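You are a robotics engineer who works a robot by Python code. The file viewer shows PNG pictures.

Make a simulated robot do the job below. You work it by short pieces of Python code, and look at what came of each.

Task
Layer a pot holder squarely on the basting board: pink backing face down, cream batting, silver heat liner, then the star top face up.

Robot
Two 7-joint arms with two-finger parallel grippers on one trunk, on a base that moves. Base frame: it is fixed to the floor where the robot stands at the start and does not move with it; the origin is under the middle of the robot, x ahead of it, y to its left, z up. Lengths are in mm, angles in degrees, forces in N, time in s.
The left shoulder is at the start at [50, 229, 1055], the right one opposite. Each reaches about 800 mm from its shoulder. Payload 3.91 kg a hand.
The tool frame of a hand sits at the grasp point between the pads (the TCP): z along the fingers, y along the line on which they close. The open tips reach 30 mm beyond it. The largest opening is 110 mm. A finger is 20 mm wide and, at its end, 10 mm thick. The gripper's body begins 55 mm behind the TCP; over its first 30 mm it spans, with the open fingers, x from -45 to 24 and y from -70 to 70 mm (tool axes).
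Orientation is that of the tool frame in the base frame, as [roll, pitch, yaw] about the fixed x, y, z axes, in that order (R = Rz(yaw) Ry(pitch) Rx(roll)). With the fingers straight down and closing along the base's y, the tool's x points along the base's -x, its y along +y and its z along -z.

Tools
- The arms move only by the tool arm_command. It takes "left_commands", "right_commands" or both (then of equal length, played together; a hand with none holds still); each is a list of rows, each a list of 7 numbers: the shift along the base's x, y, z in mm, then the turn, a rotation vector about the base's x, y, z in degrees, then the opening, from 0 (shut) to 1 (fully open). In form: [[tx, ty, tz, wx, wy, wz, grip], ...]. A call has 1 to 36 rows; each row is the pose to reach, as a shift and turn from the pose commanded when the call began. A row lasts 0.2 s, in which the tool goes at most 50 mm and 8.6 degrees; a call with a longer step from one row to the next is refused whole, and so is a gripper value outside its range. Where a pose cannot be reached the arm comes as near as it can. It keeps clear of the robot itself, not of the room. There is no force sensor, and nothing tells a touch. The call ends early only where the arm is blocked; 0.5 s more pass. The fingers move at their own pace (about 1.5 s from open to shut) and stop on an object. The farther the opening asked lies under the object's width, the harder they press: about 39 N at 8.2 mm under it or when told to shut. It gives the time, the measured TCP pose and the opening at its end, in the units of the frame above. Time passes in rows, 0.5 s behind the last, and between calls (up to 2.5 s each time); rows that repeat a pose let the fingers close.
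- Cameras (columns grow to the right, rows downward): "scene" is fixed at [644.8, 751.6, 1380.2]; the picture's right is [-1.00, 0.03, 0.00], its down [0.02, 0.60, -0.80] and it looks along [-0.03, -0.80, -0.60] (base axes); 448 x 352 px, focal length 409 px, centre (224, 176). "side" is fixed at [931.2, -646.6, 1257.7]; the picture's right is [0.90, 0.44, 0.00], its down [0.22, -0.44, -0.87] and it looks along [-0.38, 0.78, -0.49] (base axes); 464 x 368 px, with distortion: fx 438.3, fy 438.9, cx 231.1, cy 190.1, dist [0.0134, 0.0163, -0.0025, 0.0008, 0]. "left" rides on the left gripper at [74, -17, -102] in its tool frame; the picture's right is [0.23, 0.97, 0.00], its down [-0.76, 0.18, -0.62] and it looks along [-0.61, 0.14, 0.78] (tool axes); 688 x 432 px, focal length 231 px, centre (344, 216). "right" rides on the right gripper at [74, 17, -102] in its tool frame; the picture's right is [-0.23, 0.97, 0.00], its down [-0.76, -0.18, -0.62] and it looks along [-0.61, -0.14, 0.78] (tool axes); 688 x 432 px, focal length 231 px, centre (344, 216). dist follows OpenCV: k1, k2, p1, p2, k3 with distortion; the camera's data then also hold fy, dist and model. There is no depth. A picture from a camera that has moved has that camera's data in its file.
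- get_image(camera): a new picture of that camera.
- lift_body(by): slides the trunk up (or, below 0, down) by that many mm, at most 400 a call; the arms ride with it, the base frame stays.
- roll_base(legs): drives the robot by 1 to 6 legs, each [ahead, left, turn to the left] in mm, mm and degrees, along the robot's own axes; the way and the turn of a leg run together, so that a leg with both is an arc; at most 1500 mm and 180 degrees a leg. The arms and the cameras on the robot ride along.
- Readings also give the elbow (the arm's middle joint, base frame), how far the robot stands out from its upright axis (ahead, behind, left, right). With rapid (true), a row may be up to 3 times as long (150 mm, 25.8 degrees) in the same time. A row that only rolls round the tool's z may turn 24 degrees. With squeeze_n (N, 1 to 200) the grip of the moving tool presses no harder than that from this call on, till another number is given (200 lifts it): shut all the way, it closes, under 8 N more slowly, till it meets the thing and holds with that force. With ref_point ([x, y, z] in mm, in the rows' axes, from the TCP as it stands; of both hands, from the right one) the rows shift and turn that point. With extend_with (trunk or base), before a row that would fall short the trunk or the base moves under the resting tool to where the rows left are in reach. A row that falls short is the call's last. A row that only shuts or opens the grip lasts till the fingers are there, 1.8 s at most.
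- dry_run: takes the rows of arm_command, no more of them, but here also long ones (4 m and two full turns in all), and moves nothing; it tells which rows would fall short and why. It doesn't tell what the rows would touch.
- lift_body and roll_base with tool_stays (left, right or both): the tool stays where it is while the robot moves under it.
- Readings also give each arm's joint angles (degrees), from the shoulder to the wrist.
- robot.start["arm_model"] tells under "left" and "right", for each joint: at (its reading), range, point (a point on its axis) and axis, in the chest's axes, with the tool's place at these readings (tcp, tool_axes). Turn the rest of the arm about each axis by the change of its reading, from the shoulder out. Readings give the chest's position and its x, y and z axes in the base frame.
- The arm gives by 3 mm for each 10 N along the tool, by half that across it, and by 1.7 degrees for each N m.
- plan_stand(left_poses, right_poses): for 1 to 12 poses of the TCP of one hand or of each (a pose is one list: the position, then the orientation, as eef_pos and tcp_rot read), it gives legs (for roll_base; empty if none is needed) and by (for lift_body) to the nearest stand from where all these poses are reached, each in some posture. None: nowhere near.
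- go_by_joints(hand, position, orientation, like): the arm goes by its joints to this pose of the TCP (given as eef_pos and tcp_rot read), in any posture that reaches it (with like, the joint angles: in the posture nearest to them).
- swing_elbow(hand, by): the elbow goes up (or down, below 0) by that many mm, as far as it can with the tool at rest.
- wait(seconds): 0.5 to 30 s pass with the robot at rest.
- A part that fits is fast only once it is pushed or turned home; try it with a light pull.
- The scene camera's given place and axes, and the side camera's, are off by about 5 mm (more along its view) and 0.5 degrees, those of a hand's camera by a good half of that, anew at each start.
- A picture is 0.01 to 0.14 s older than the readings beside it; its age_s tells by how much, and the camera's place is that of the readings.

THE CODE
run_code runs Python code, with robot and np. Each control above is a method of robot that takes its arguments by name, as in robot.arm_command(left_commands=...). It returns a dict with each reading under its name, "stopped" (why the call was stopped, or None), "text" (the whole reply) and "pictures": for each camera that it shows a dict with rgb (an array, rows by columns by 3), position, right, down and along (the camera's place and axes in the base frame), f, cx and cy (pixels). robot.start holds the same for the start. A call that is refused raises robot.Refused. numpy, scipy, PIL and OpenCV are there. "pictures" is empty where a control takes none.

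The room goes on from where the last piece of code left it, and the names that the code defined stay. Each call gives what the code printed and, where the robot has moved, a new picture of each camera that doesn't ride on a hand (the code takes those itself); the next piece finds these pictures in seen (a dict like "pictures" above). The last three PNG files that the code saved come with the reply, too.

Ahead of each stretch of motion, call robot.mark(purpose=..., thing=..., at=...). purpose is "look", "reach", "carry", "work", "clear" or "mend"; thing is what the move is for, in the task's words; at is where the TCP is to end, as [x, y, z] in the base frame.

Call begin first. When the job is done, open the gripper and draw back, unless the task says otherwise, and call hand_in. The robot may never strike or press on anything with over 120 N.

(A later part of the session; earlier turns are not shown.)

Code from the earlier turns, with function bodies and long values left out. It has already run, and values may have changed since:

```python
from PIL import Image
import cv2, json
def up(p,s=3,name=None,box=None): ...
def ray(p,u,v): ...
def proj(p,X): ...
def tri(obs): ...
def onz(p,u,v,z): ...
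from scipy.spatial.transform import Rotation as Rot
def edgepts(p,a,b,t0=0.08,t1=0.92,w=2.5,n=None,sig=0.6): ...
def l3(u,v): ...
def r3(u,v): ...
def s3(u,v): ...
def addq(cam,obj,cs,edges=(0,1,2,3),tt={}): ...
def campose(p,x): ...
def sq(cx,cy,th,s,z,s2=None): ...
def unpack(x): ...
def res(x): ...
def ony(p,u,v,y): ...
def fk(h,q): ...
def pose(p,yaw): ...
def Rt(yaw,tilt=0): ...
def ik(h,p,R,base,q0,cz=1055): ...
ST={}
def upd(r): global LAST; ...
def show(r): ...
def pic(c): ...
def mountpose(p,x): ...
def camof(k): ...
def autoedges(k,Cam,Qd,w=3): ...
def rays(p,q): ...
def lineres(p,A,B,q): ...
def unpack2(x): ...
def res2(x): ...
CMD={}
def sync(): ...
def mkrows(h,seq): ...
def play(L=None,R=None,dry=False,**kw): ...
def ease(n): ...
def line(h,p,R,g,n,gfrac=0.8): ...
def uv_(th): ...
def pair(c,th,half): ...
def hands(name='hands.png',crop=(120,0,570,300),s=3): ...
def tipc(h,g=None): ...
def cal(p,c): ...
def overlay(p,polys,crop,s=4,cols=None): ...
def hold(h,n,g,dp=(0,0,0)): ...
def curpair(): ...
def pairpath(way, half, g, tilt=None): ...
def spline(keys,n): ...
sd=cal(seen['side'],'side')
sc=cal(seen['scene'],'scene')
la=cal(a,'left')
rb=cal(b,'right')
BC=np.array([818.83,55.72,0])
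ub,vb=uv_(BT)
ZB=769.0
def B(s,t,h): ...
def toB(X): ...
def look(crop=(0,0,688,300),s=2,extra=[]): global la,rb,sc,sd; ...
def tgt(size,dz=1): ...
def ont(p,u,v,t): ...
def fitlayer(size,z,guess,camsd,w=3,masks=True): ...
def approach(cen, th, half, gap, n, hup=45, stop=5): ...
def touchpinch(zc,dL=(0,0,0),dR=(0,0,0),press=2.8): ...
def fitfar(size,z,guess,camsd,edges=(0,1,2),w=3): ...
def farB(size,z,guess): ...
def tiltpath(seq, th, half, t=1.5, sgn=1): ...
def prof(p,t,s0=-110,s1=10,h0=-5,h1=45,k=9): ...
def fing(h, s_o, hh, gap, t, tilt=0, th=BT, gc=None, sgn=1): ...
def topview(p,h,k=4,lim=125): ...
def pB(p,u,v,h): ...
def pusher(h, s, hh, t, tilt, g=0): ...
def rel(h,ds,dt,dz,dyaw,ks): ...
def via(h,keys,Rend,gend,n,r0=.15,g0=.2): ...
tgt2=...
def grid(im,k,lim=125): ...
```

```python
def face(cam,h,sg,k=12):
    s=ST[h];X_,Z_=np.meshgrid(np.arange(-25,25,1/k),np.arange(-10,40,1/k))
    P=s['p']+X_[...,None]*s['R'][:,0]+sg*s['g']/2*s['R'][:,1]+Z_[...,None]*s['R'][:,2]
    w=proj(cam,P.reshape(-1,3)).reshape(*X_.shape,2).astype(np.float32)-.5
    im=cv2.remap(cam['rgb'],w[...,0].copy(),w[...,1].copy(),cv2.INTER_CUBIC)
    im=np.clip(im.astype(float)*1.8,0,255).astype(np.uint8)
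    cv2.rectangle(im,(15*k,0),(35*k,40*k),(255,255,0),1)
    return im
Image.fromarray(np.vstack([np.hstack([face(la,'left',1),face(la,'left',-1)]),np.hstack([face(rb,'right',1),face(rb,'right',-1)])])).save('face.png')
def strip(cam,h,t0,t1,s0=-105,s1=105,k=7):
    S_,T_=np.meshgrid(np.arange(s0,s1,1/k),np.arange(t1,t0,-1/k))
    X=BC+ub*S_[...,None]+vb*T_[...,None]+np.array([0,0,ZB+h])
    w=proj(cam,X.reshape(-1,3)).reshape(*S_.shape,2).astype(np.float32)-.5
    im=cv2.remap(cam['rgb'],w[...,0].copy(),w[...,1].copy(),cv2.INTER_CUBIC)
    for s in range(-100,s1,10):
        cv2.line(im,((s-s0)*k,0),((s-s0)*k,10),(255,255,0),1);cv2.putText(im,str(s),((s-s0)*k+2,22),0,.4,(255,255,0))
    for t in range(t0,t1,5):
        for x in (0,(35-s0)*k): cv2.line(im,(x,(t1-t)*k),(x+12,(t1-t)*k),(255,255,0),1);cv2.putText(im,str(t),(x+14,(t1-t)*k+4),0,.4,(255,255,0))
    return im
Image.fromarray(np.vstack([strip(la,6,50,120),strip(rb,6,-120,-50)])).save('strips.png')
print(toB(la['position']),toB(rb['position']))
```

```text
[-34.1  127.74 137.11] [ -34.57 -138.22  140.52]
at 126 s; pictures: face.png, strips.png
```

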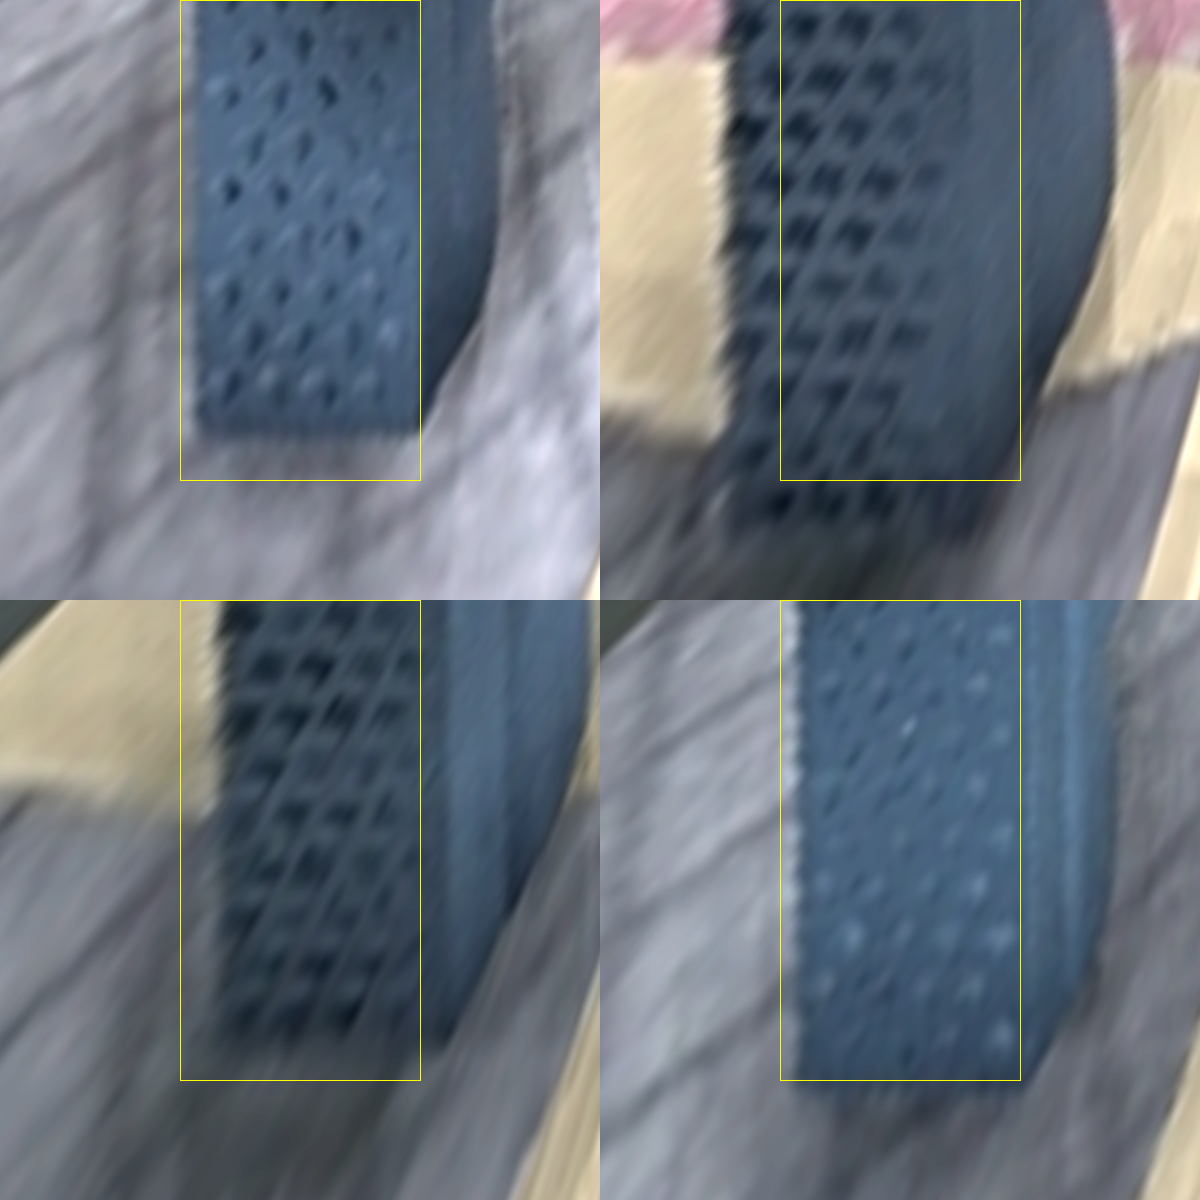

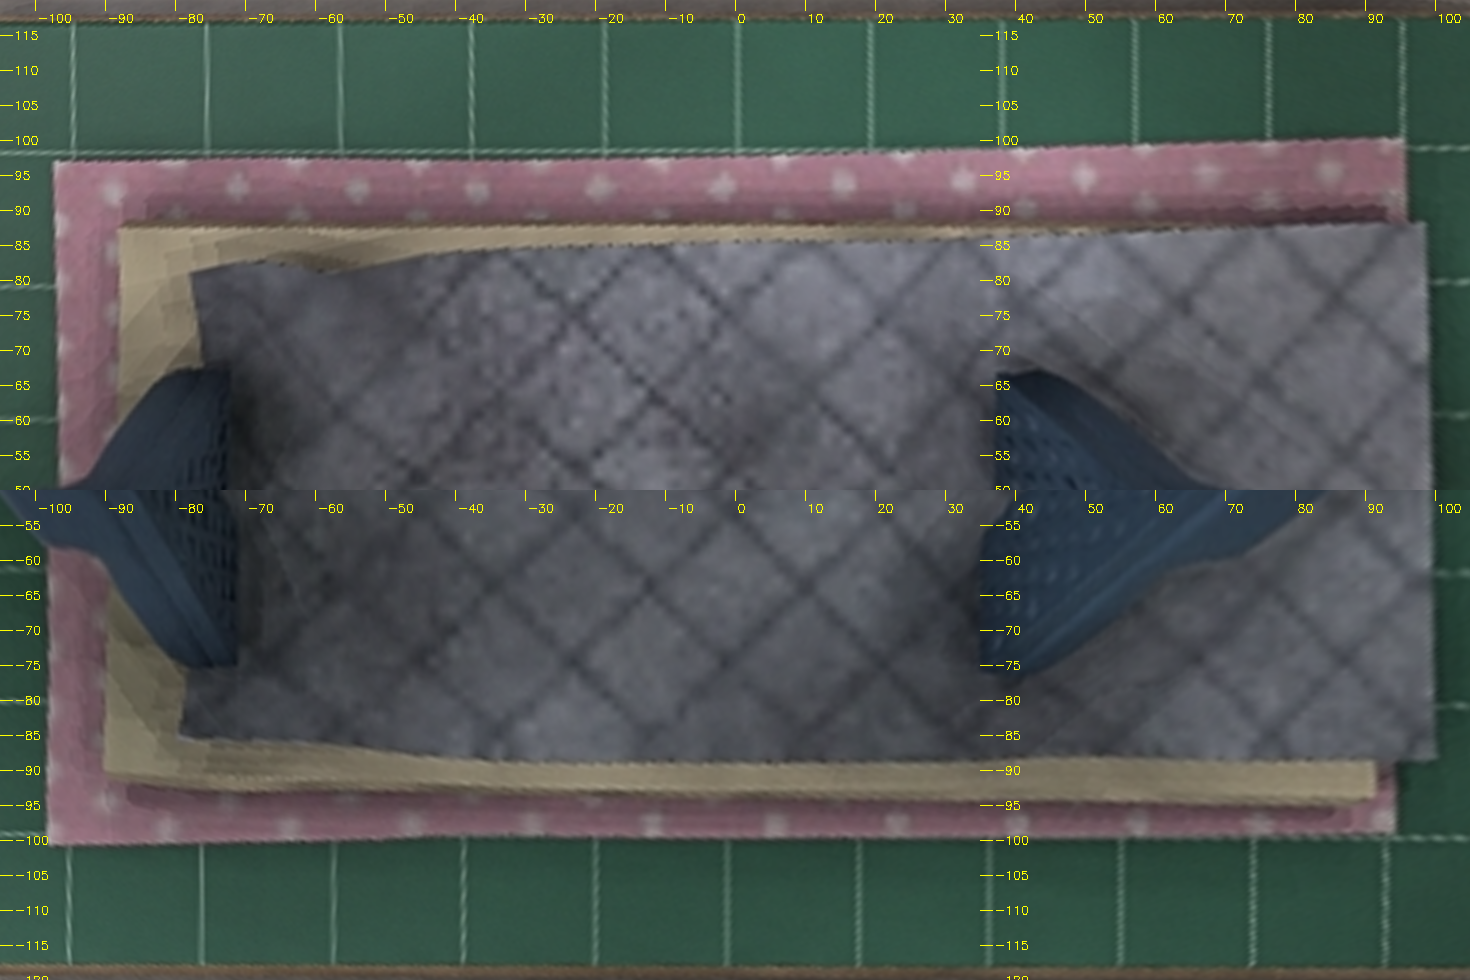

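```python
def two(h,A,N,dz=0):
    a=B(*A)-[0,0,30];n=B(*N)-[0,0,30];d=np.linalg.norm(a-n);e=(a-n)/d
    y=e if h=='left' else -e
    z=np.array([0,0,-1.]);z=z-y*(z@y);z/=np.linalg.norm(z)
    R_=np.c_[np.cross(y,z),y,z]
    return ((a+n)/2-30*z+[0,0,dz],R_,(d-10)/110)
JA={'left':(32,101.7,2.7),'right':(31,-100.3,6.6)}
JN={'left':(-67.5,72.5,7.9),'right':(-69,-72.5,7.9)}
def hop(h,pose,up=11,n=8,down=(0,)):
    c=CMD[h];p,R_,g=pose;rv=Rot.from_matrix(R_@c['R'].T).as_rotvec();out=[]
    fs=[0,.04,.25,.55,.83,.98,1];zs=[.5,.9,1,1,1,.8,.35]
    for f,zz in zip(fs,zs):
        out.append((c['p']+(p-c['p'])*f+[0,0,up*zz],Rot.from_rotvec(rv*f).as_matrix()@c['R'],c['g']+(g-c['g'])*(0 if f<.2 else .5 if f<.5 else 1)))
    for d in down: out.append((p+[0,0,d],R_,g))
    return out
S={h:hop(h,two(h,JA[h],JN[h]),up=14,down=(2.5,)) for h in JA}
for h in S: print(toB(S[h][-1][0]),Rot.from_matrix(S[h][-1][1]).as_euler('xyz',degrees=True),S[h][-1][2]*110)
print(play(S['left'],S['right'],dry=True)[:300])
robot.mark(purpose='mend',thing='silver heat liner',at=list(map(float,S['left'][-1][0])))
r=play(S['left'],S['right'])
look(crop=(0,0,688,300),s=2)
Image.fromarray(np.vstack([strip(la,6,50,120),strip(rb,6,-120,-50)])).save('strips.png')
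```

```text
[-16.31  87.52  37.76] [-177.13    0.    112.06] 93.82644171886079
[-18.64 -86.5   39.75] [179.28  -0.   -99.84] 93.80043352510633
every row is in reach
left err [ 0.5 -0.5  1.3] [ 0.3  0.  -0.2] gap 93.7 at [794.4 140.7 808.1]
right err [ 0.9 -0.3  0.5] [ 0.1 -0.1  0.1] gap 94.0 at [809.8 -32.5 809.2]
at 128 s; pictures: scene, side, side.png, scene.png, strips.png
```

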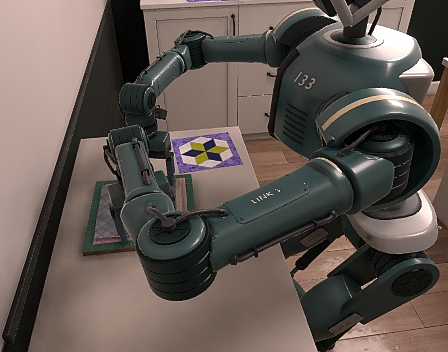

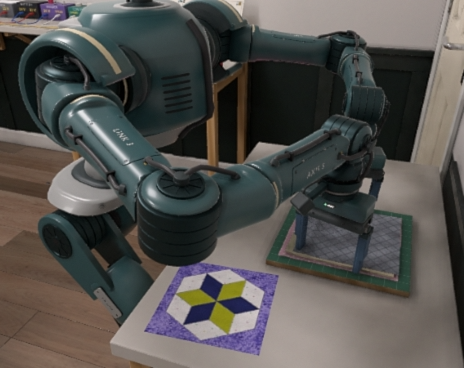

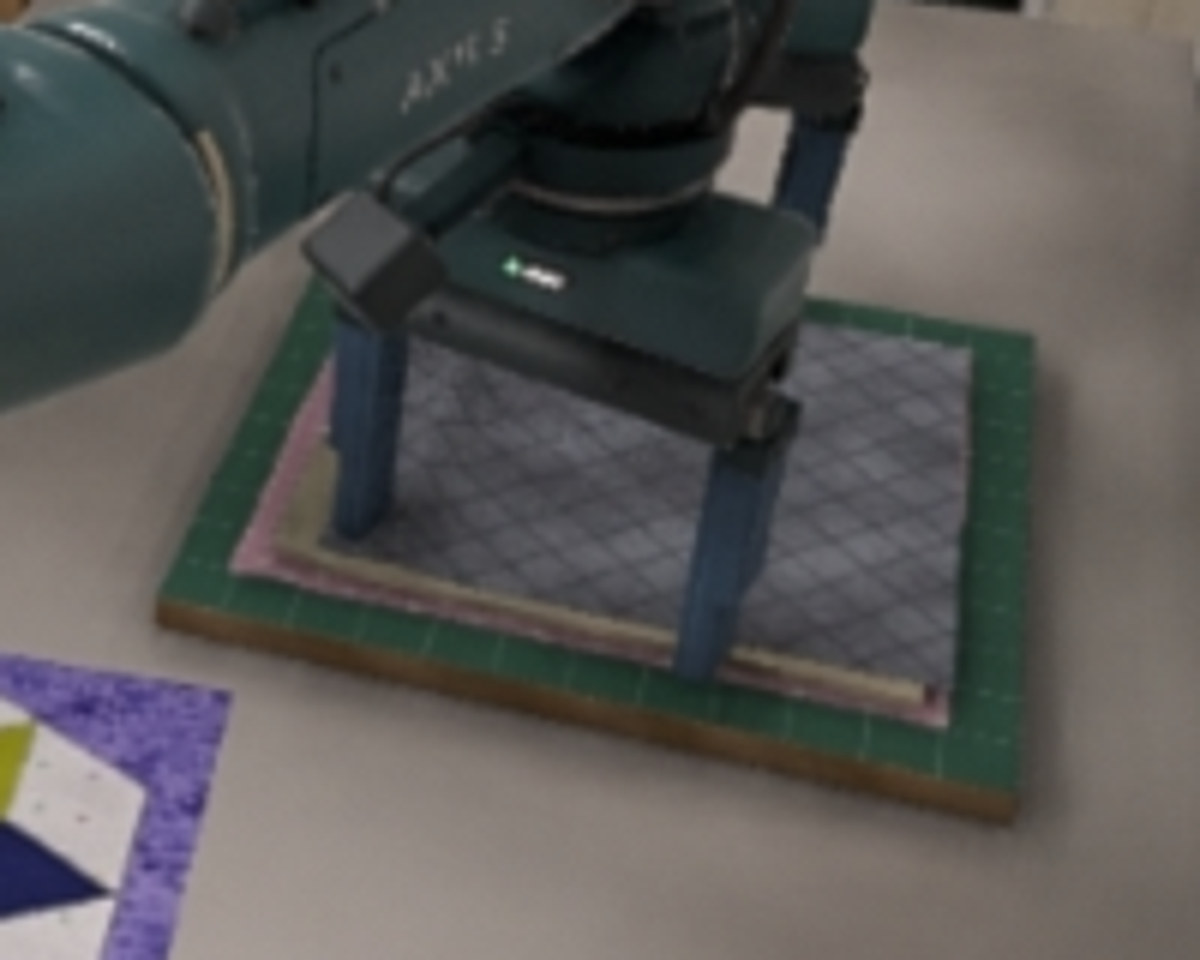

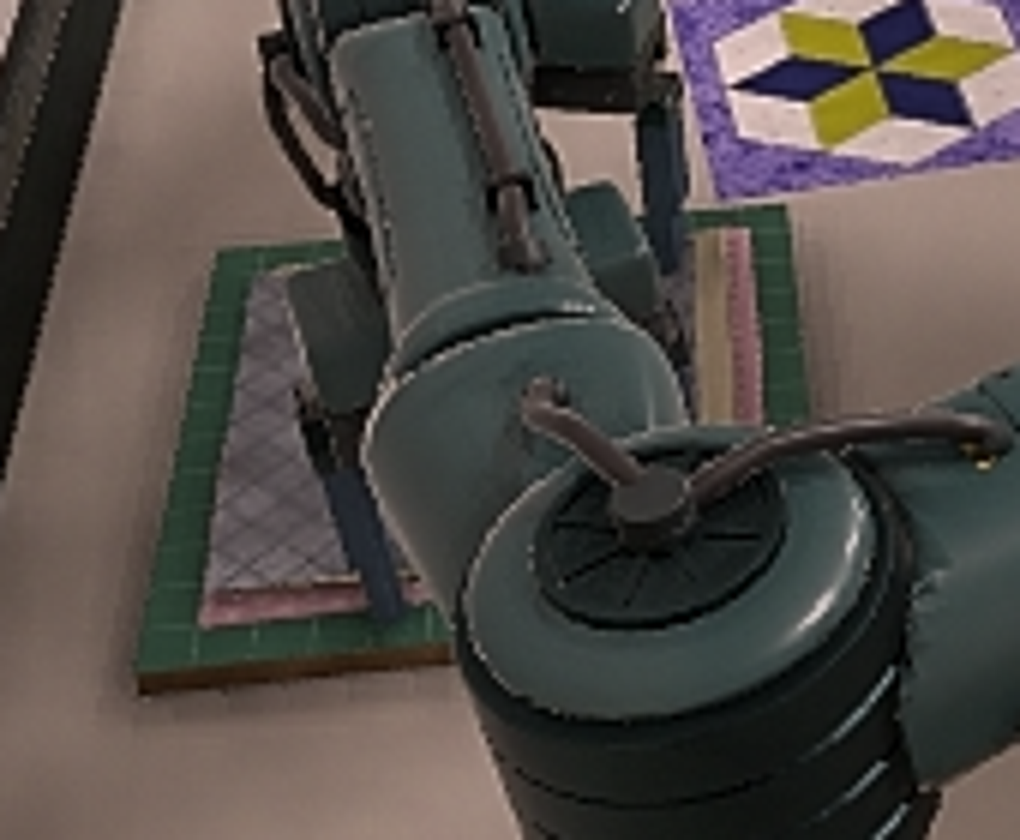

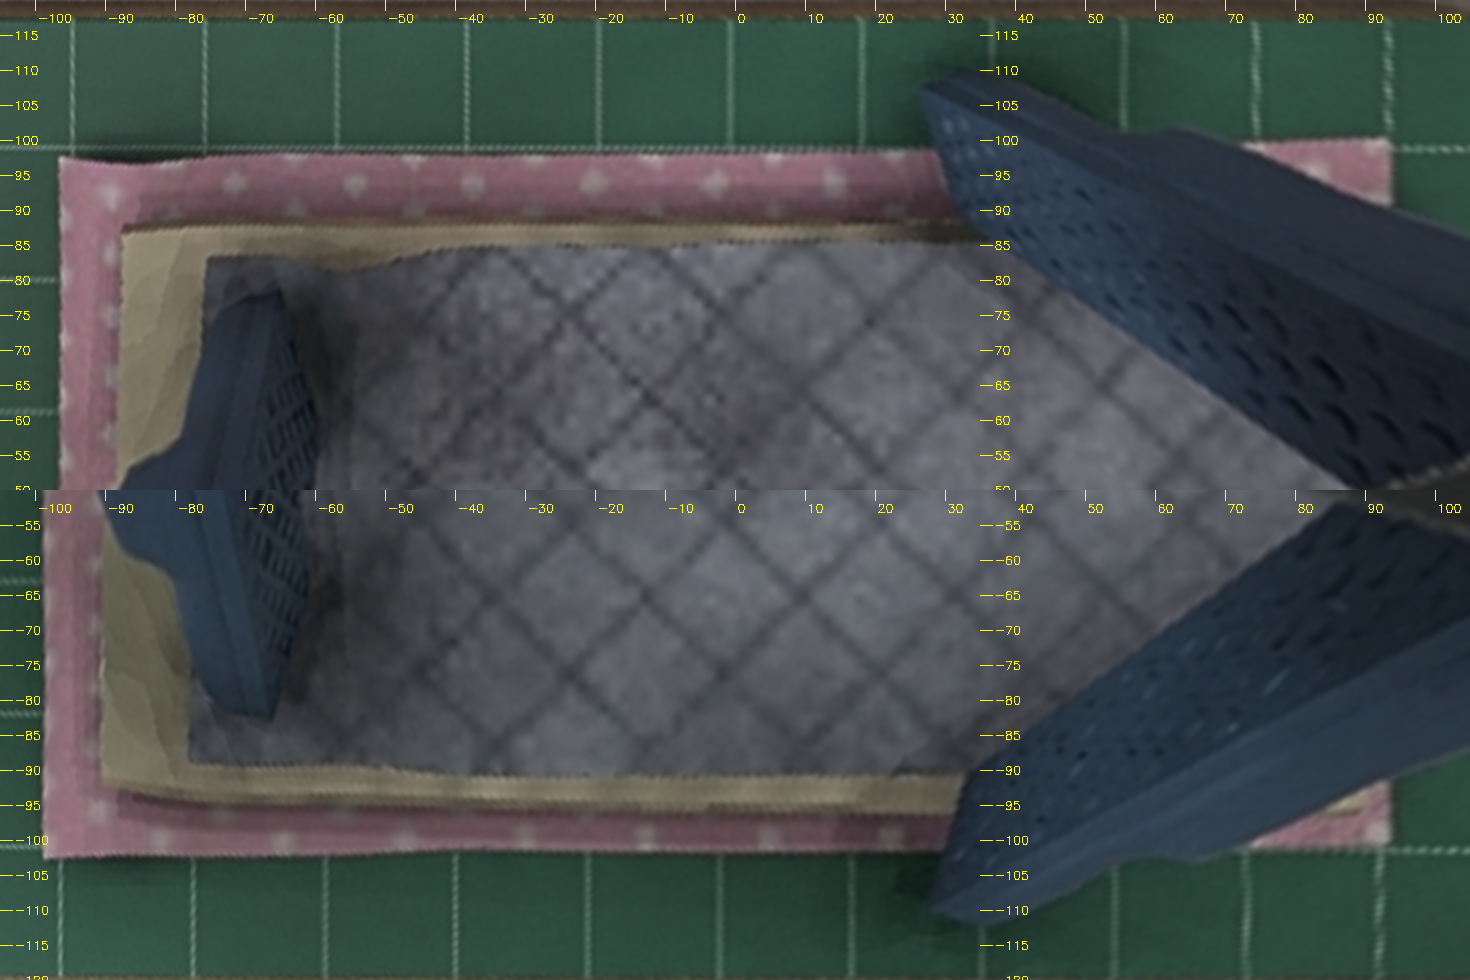

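```python
S={h:[two(h,JA[h],JN[h],dz) for dz in(-1.2,-3.4)] for h in JA}
robot.mark(purpose='mend',thing='silver heat liner',at=list(map(float,S['left'][-1][0])))
r=play(S['left'],S['right'])
look(crop=(0,0,688,300),s=2)
Image.fromarray(np.vstack([strip(la,6,50,120),strip(rb,6,-120,-50)])).save('strips.png')
```

```text
left err [ 0.4 -0.5  4.3] [ 0.4 -0.4 -0.2] gap 93.6 at [794.3 140.7 805.2]
right err [1.7 1.5 3.4] [ 0.2 -0.2  0.1] gap 94.0 at [810.6 -30.7 806.2]
at 129 s; pictures: scene, side, side.png, scene.png, strips.png
```

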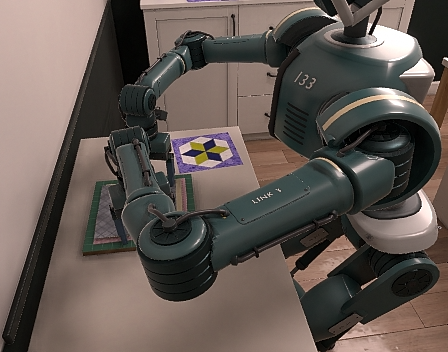

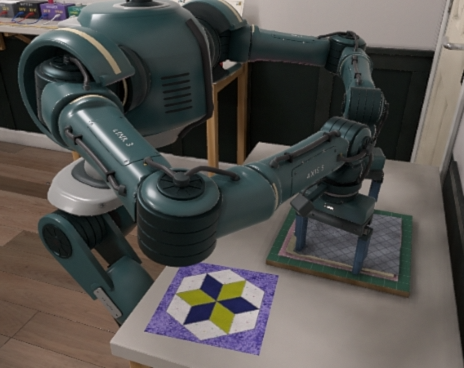

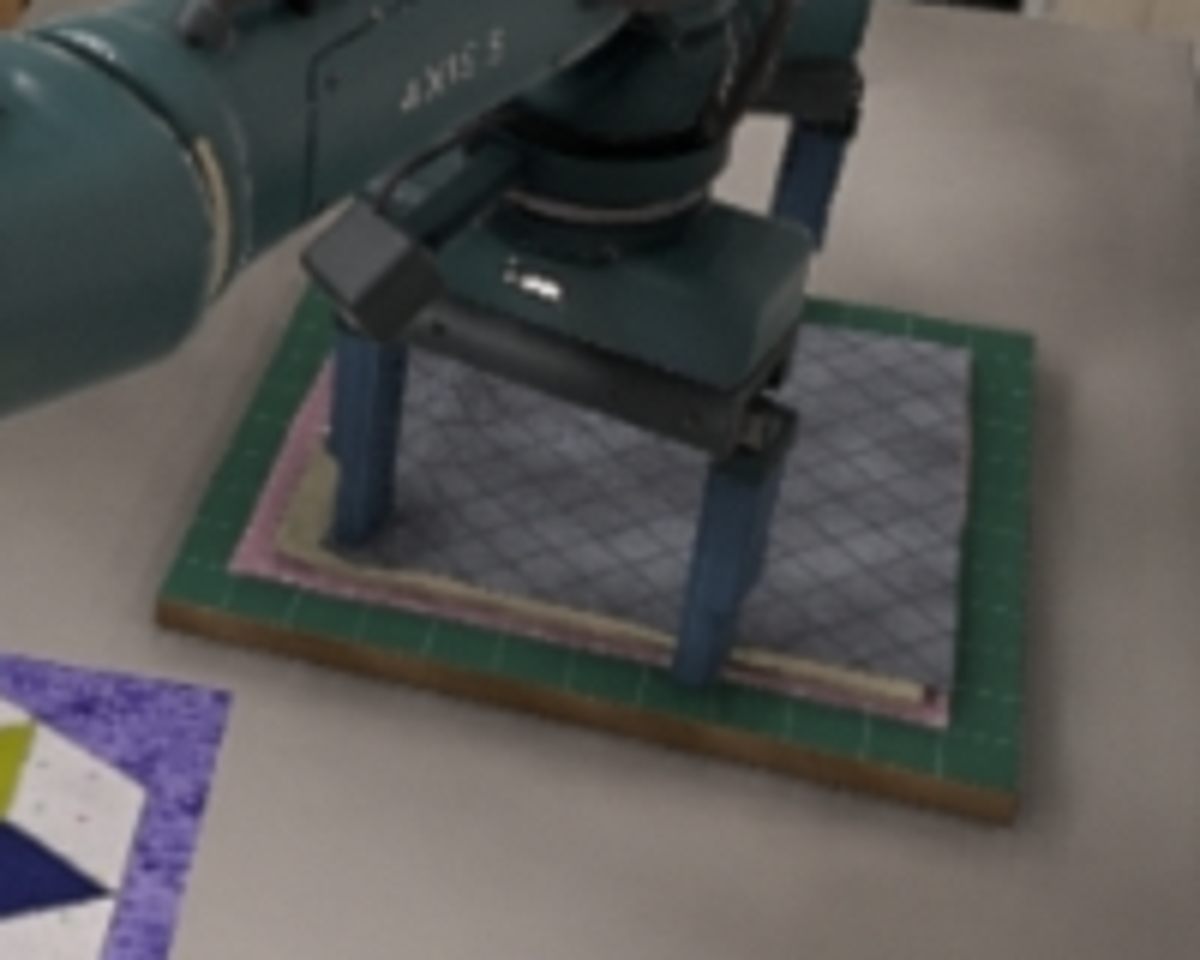

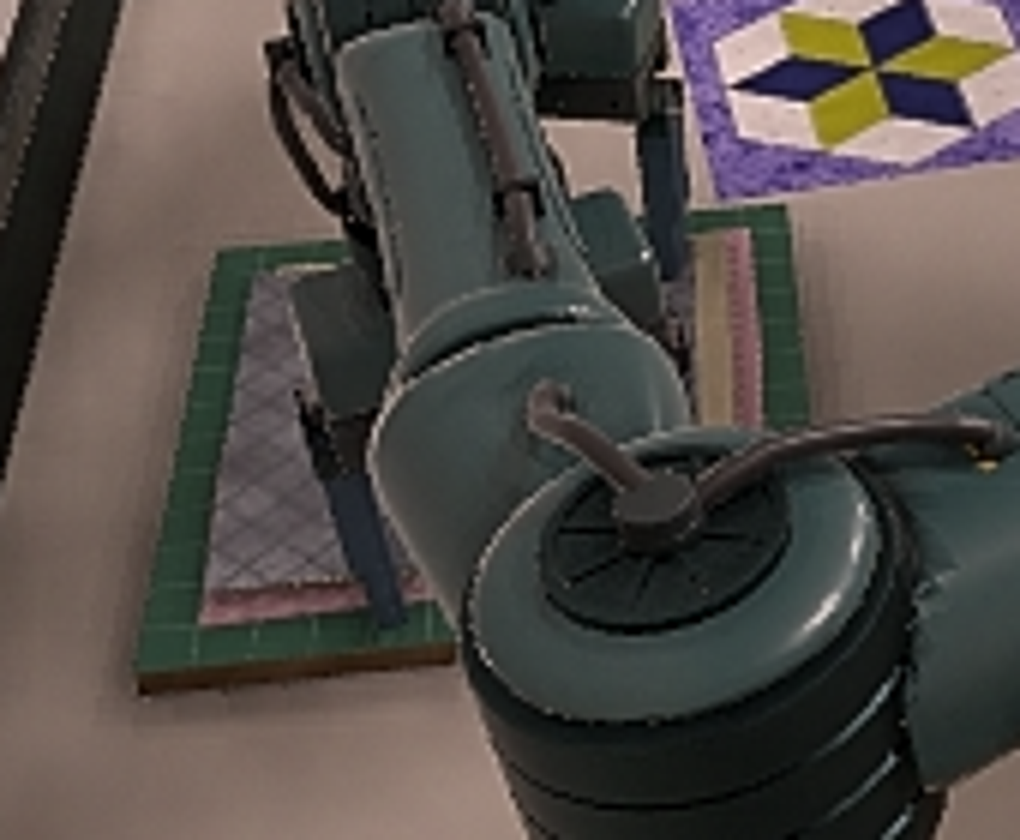

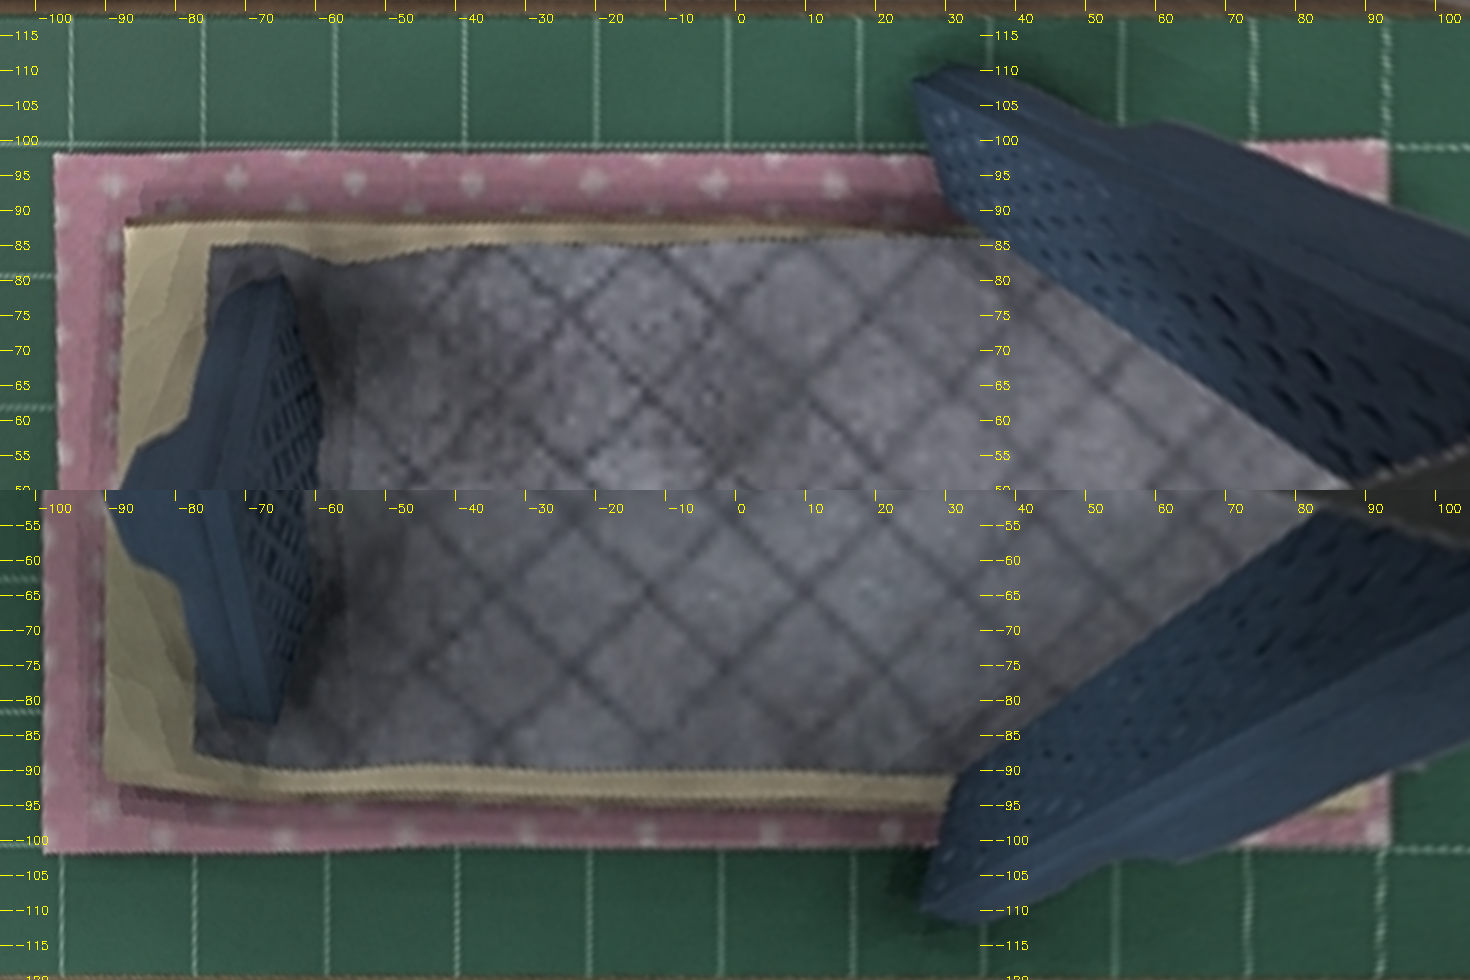

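```python
S={h:[two(h,JA[h],(JN[h][0]-d,JN[h][1],JN[h][2]),-3.4) for d in(3.6,7.2,10.8)] for h in JA}
print([round(x[2]*110,1) for x in S['left']])
robot.mark(purpose='mend',thing='silver heat liner',at=list(map(float,S['left'][-1][0])))
r=play(S['left'],S['right'])
look(crop=(0,0,688,300),s=2)
Image.fromarray(np.vstack([strip(la,6,50,120),strip(rb,6,-120,-50)])).save('strips.png')
```

```text
[np.float64(97.3), np.float64(100.7), np.float64(104.2)]
left err [ 2.7 -1.5  4.2] [-0.2 -0.7  0.3] gap 104.7 at [791.1 139.1 805.1]
right err [0.5 1.  3.8] [ 0.1 -0.1 -0.1] gap 104.2 at [804.  -31.7 806.6]
at 130 s; pictures: scene, side, side.png, scene.png, strips.png
```

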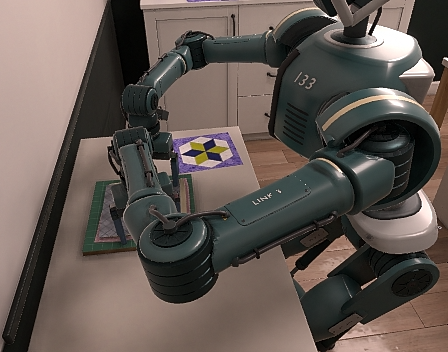

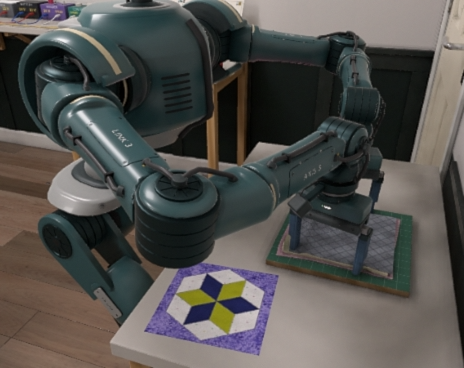

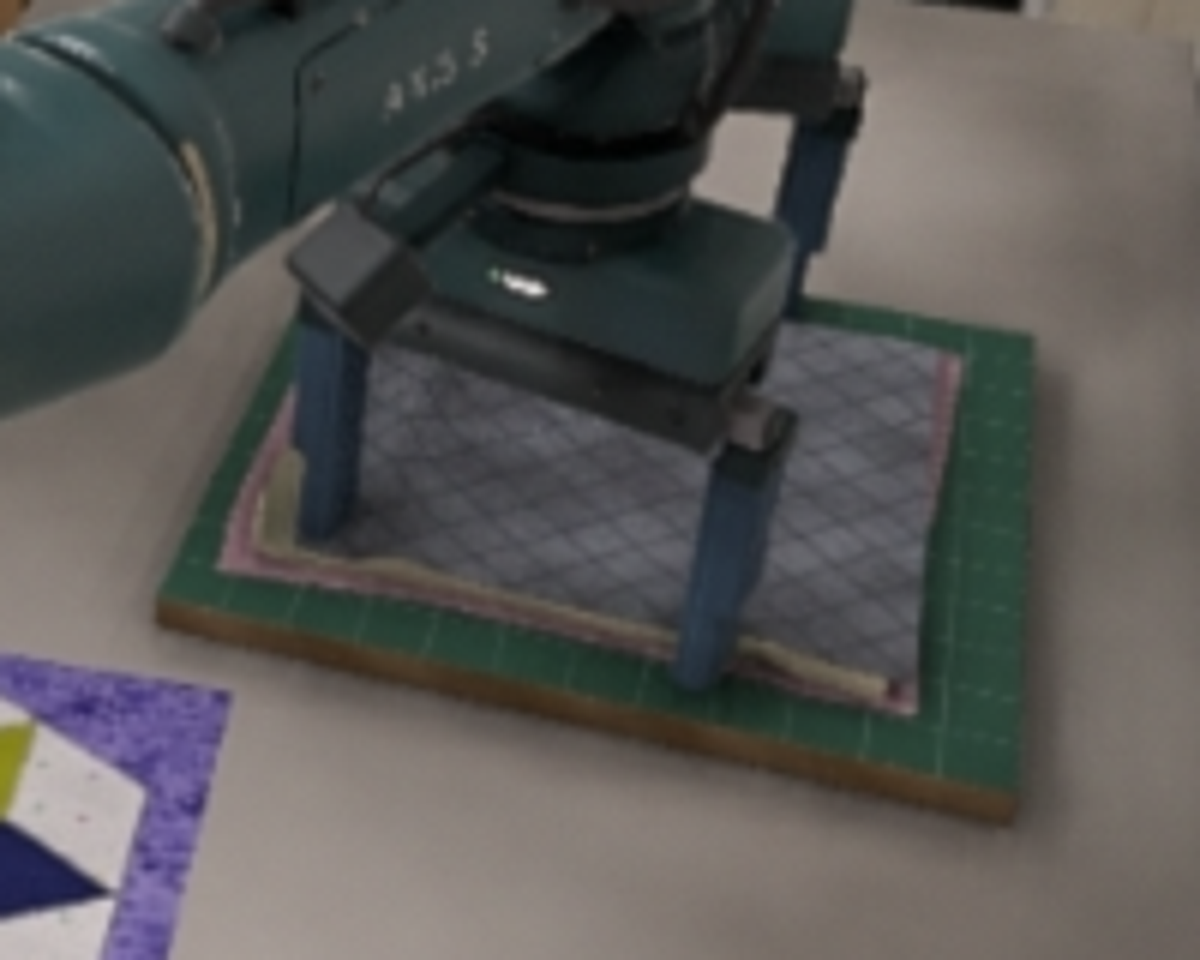

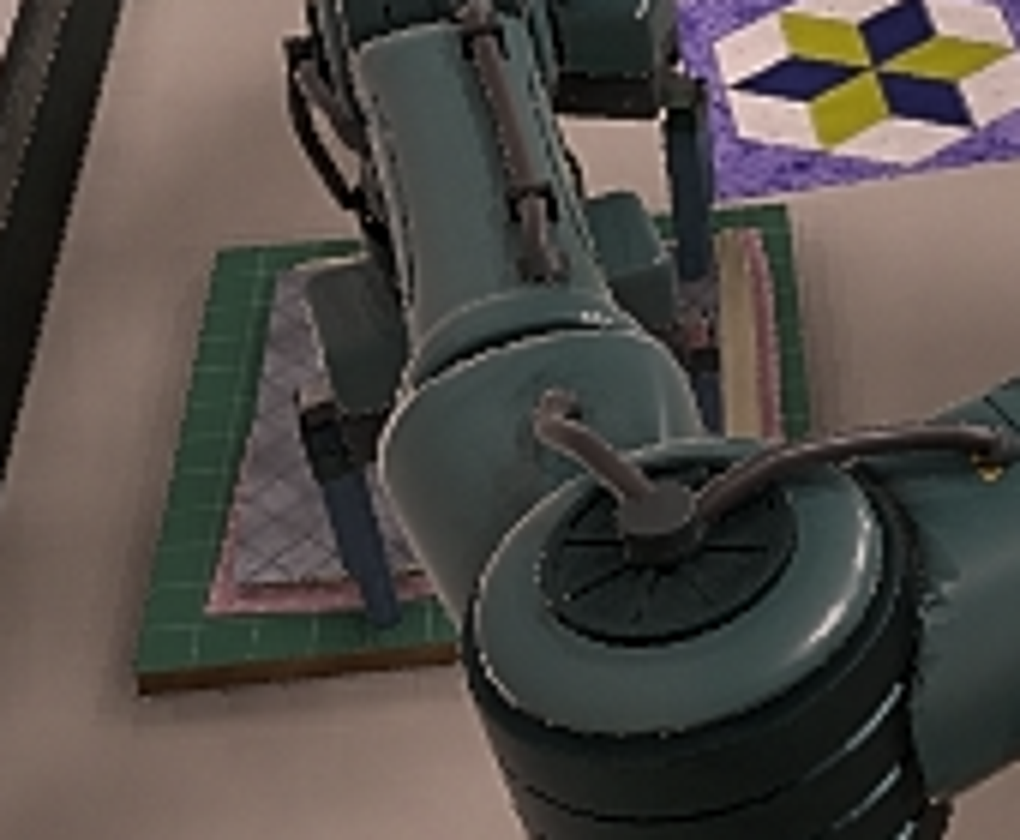

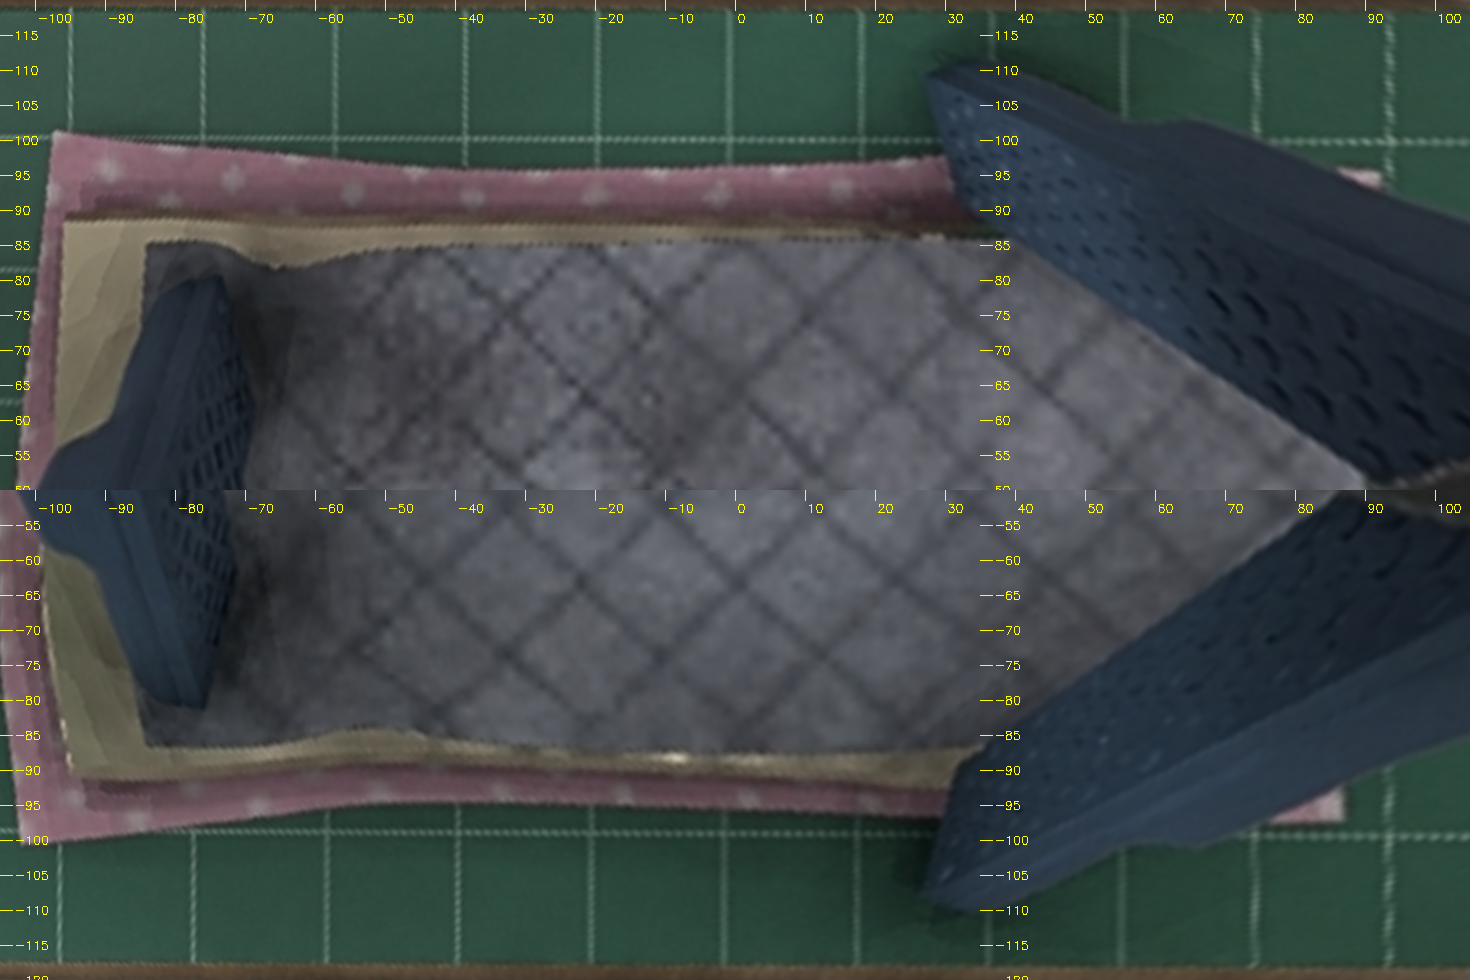

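```python
S={}
for h in JA:
    A=np.array(JA[h],float);N=np.array(JN[h],float)-[10.8,0,0]
    S[h]=[two(h,A+[0,0,a],N+[0,0,n]) for a,n in[(2,-3),(6,-1.5),(9,4),(11,10)]]
robot.mark(purpose='mend',thing='silver heat liner',at=list(map(float,S['left'][-1][0])))
r=play(S['left'],S['right'])
look(crop=(0,0,688,300),s=2)
Image.fromarray(np.vstack([strip(la,6,50,120,s0=-120),strip(rb,6,-120,-50,s0=-120)])).save('strips.png')
```

```text
left err [-0.1 -2.5  0. ] [ 0. -0. -0.] gap 104.7 at [788.1 138.  814.8]
right err [0.8 0.6 2.4] [ 0.1  0.  -0.1] gap 104.6 at [804.  -32.1 819.1]
at 131 s; pictures: scene, side, side.png, scene.png, strips.png
```

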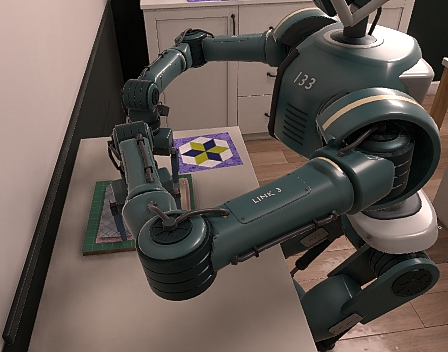

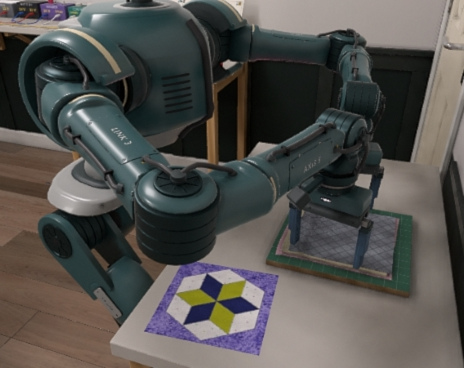

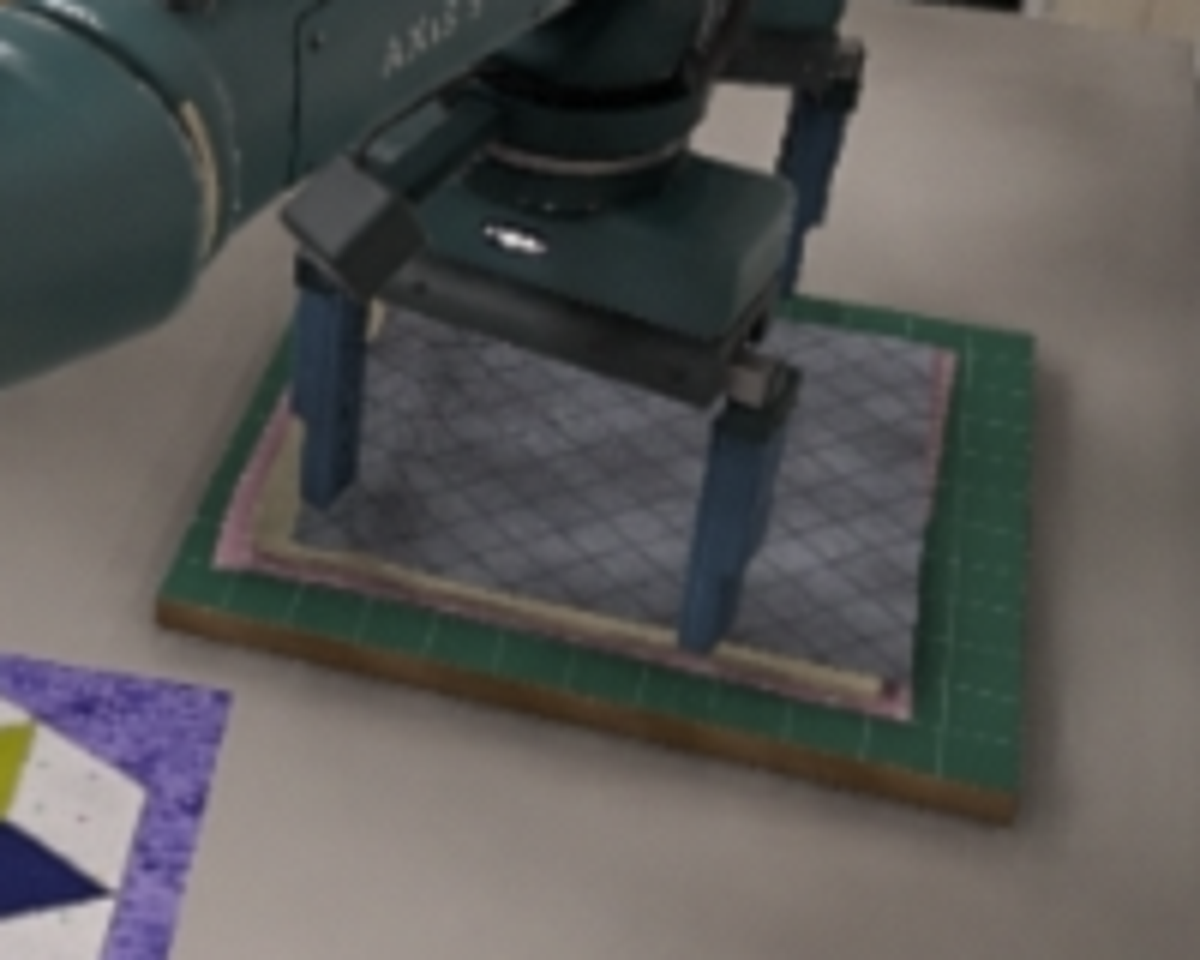

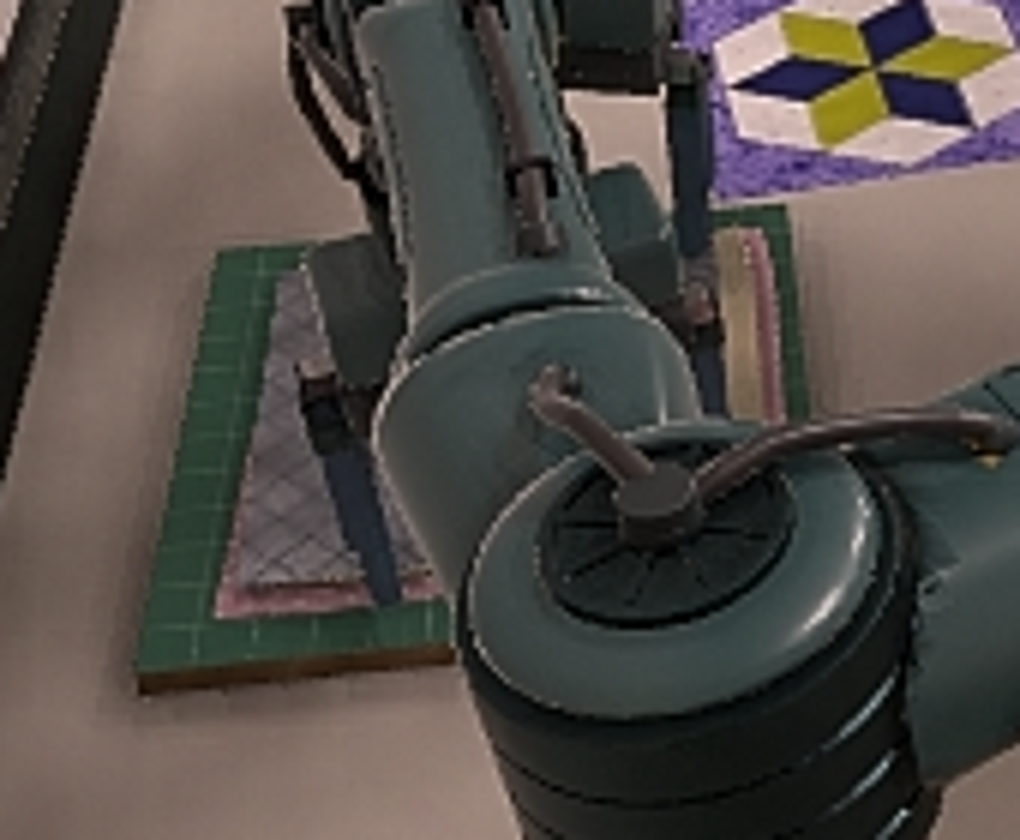

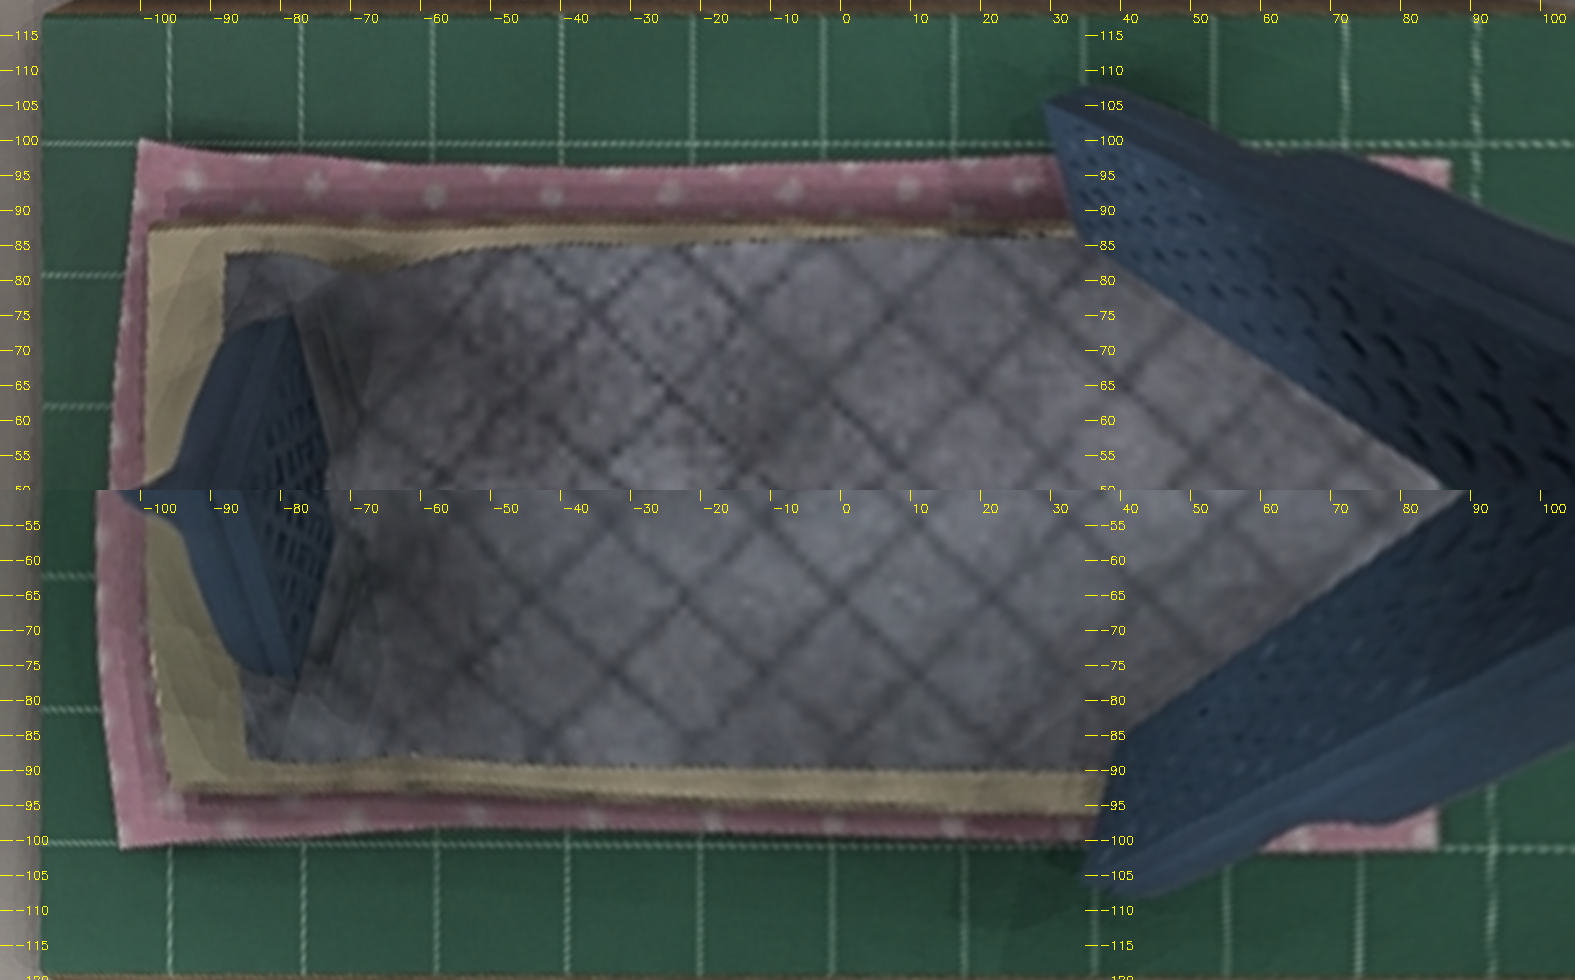

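```python
def tv(cam,h,k=4):
    im=topview(cam,h,k)
    im=np.clip(im.astype(float)*1.35,0,255).astype(np.uint8)
    for x in range(-120,121,10):
        c=int((125-x)*k)
        cv2.line(im,(c,0),(c,8),(255,255,0),1);cv2.line(im,(0,c),(8,c),(255,255,0),1)
        cv2.line(im,(c,im.shape[0]-8),(c,im.shape[0]),(255,255,0),1);cv2.line(im,(im.shape[1]-8,c),(im.shape[1],c),(255,255,0),1)
        if x%20==0: cv2.putText(im,str(x),(c-10,20),0,.4,(255,255,0));cv2.putText(im,str(x),(10,c+4),0,.4,(255,255,0))
    return im
Image.fromarray(np.hstack([tv(sd,1),tv(sc,1)])).save('tv.png')
Image.fromarray(np.vstack([prof(sd,-93,-110,100,-5,25,7),prof(sc,87,-110,100,-5,25,7),prof(la,86,-110,100,-5,25,7),prof(rb,-91,-110,100,-5,25,7)])).save('prof.png')
Image.fromarray(np.vstack([overlay(p,[],(0,0,688,300),2) for p in(la,rb)])).save('hands.png')
```

```text
at 131 s; pictures: tv.png, prof.png, hands.png
```

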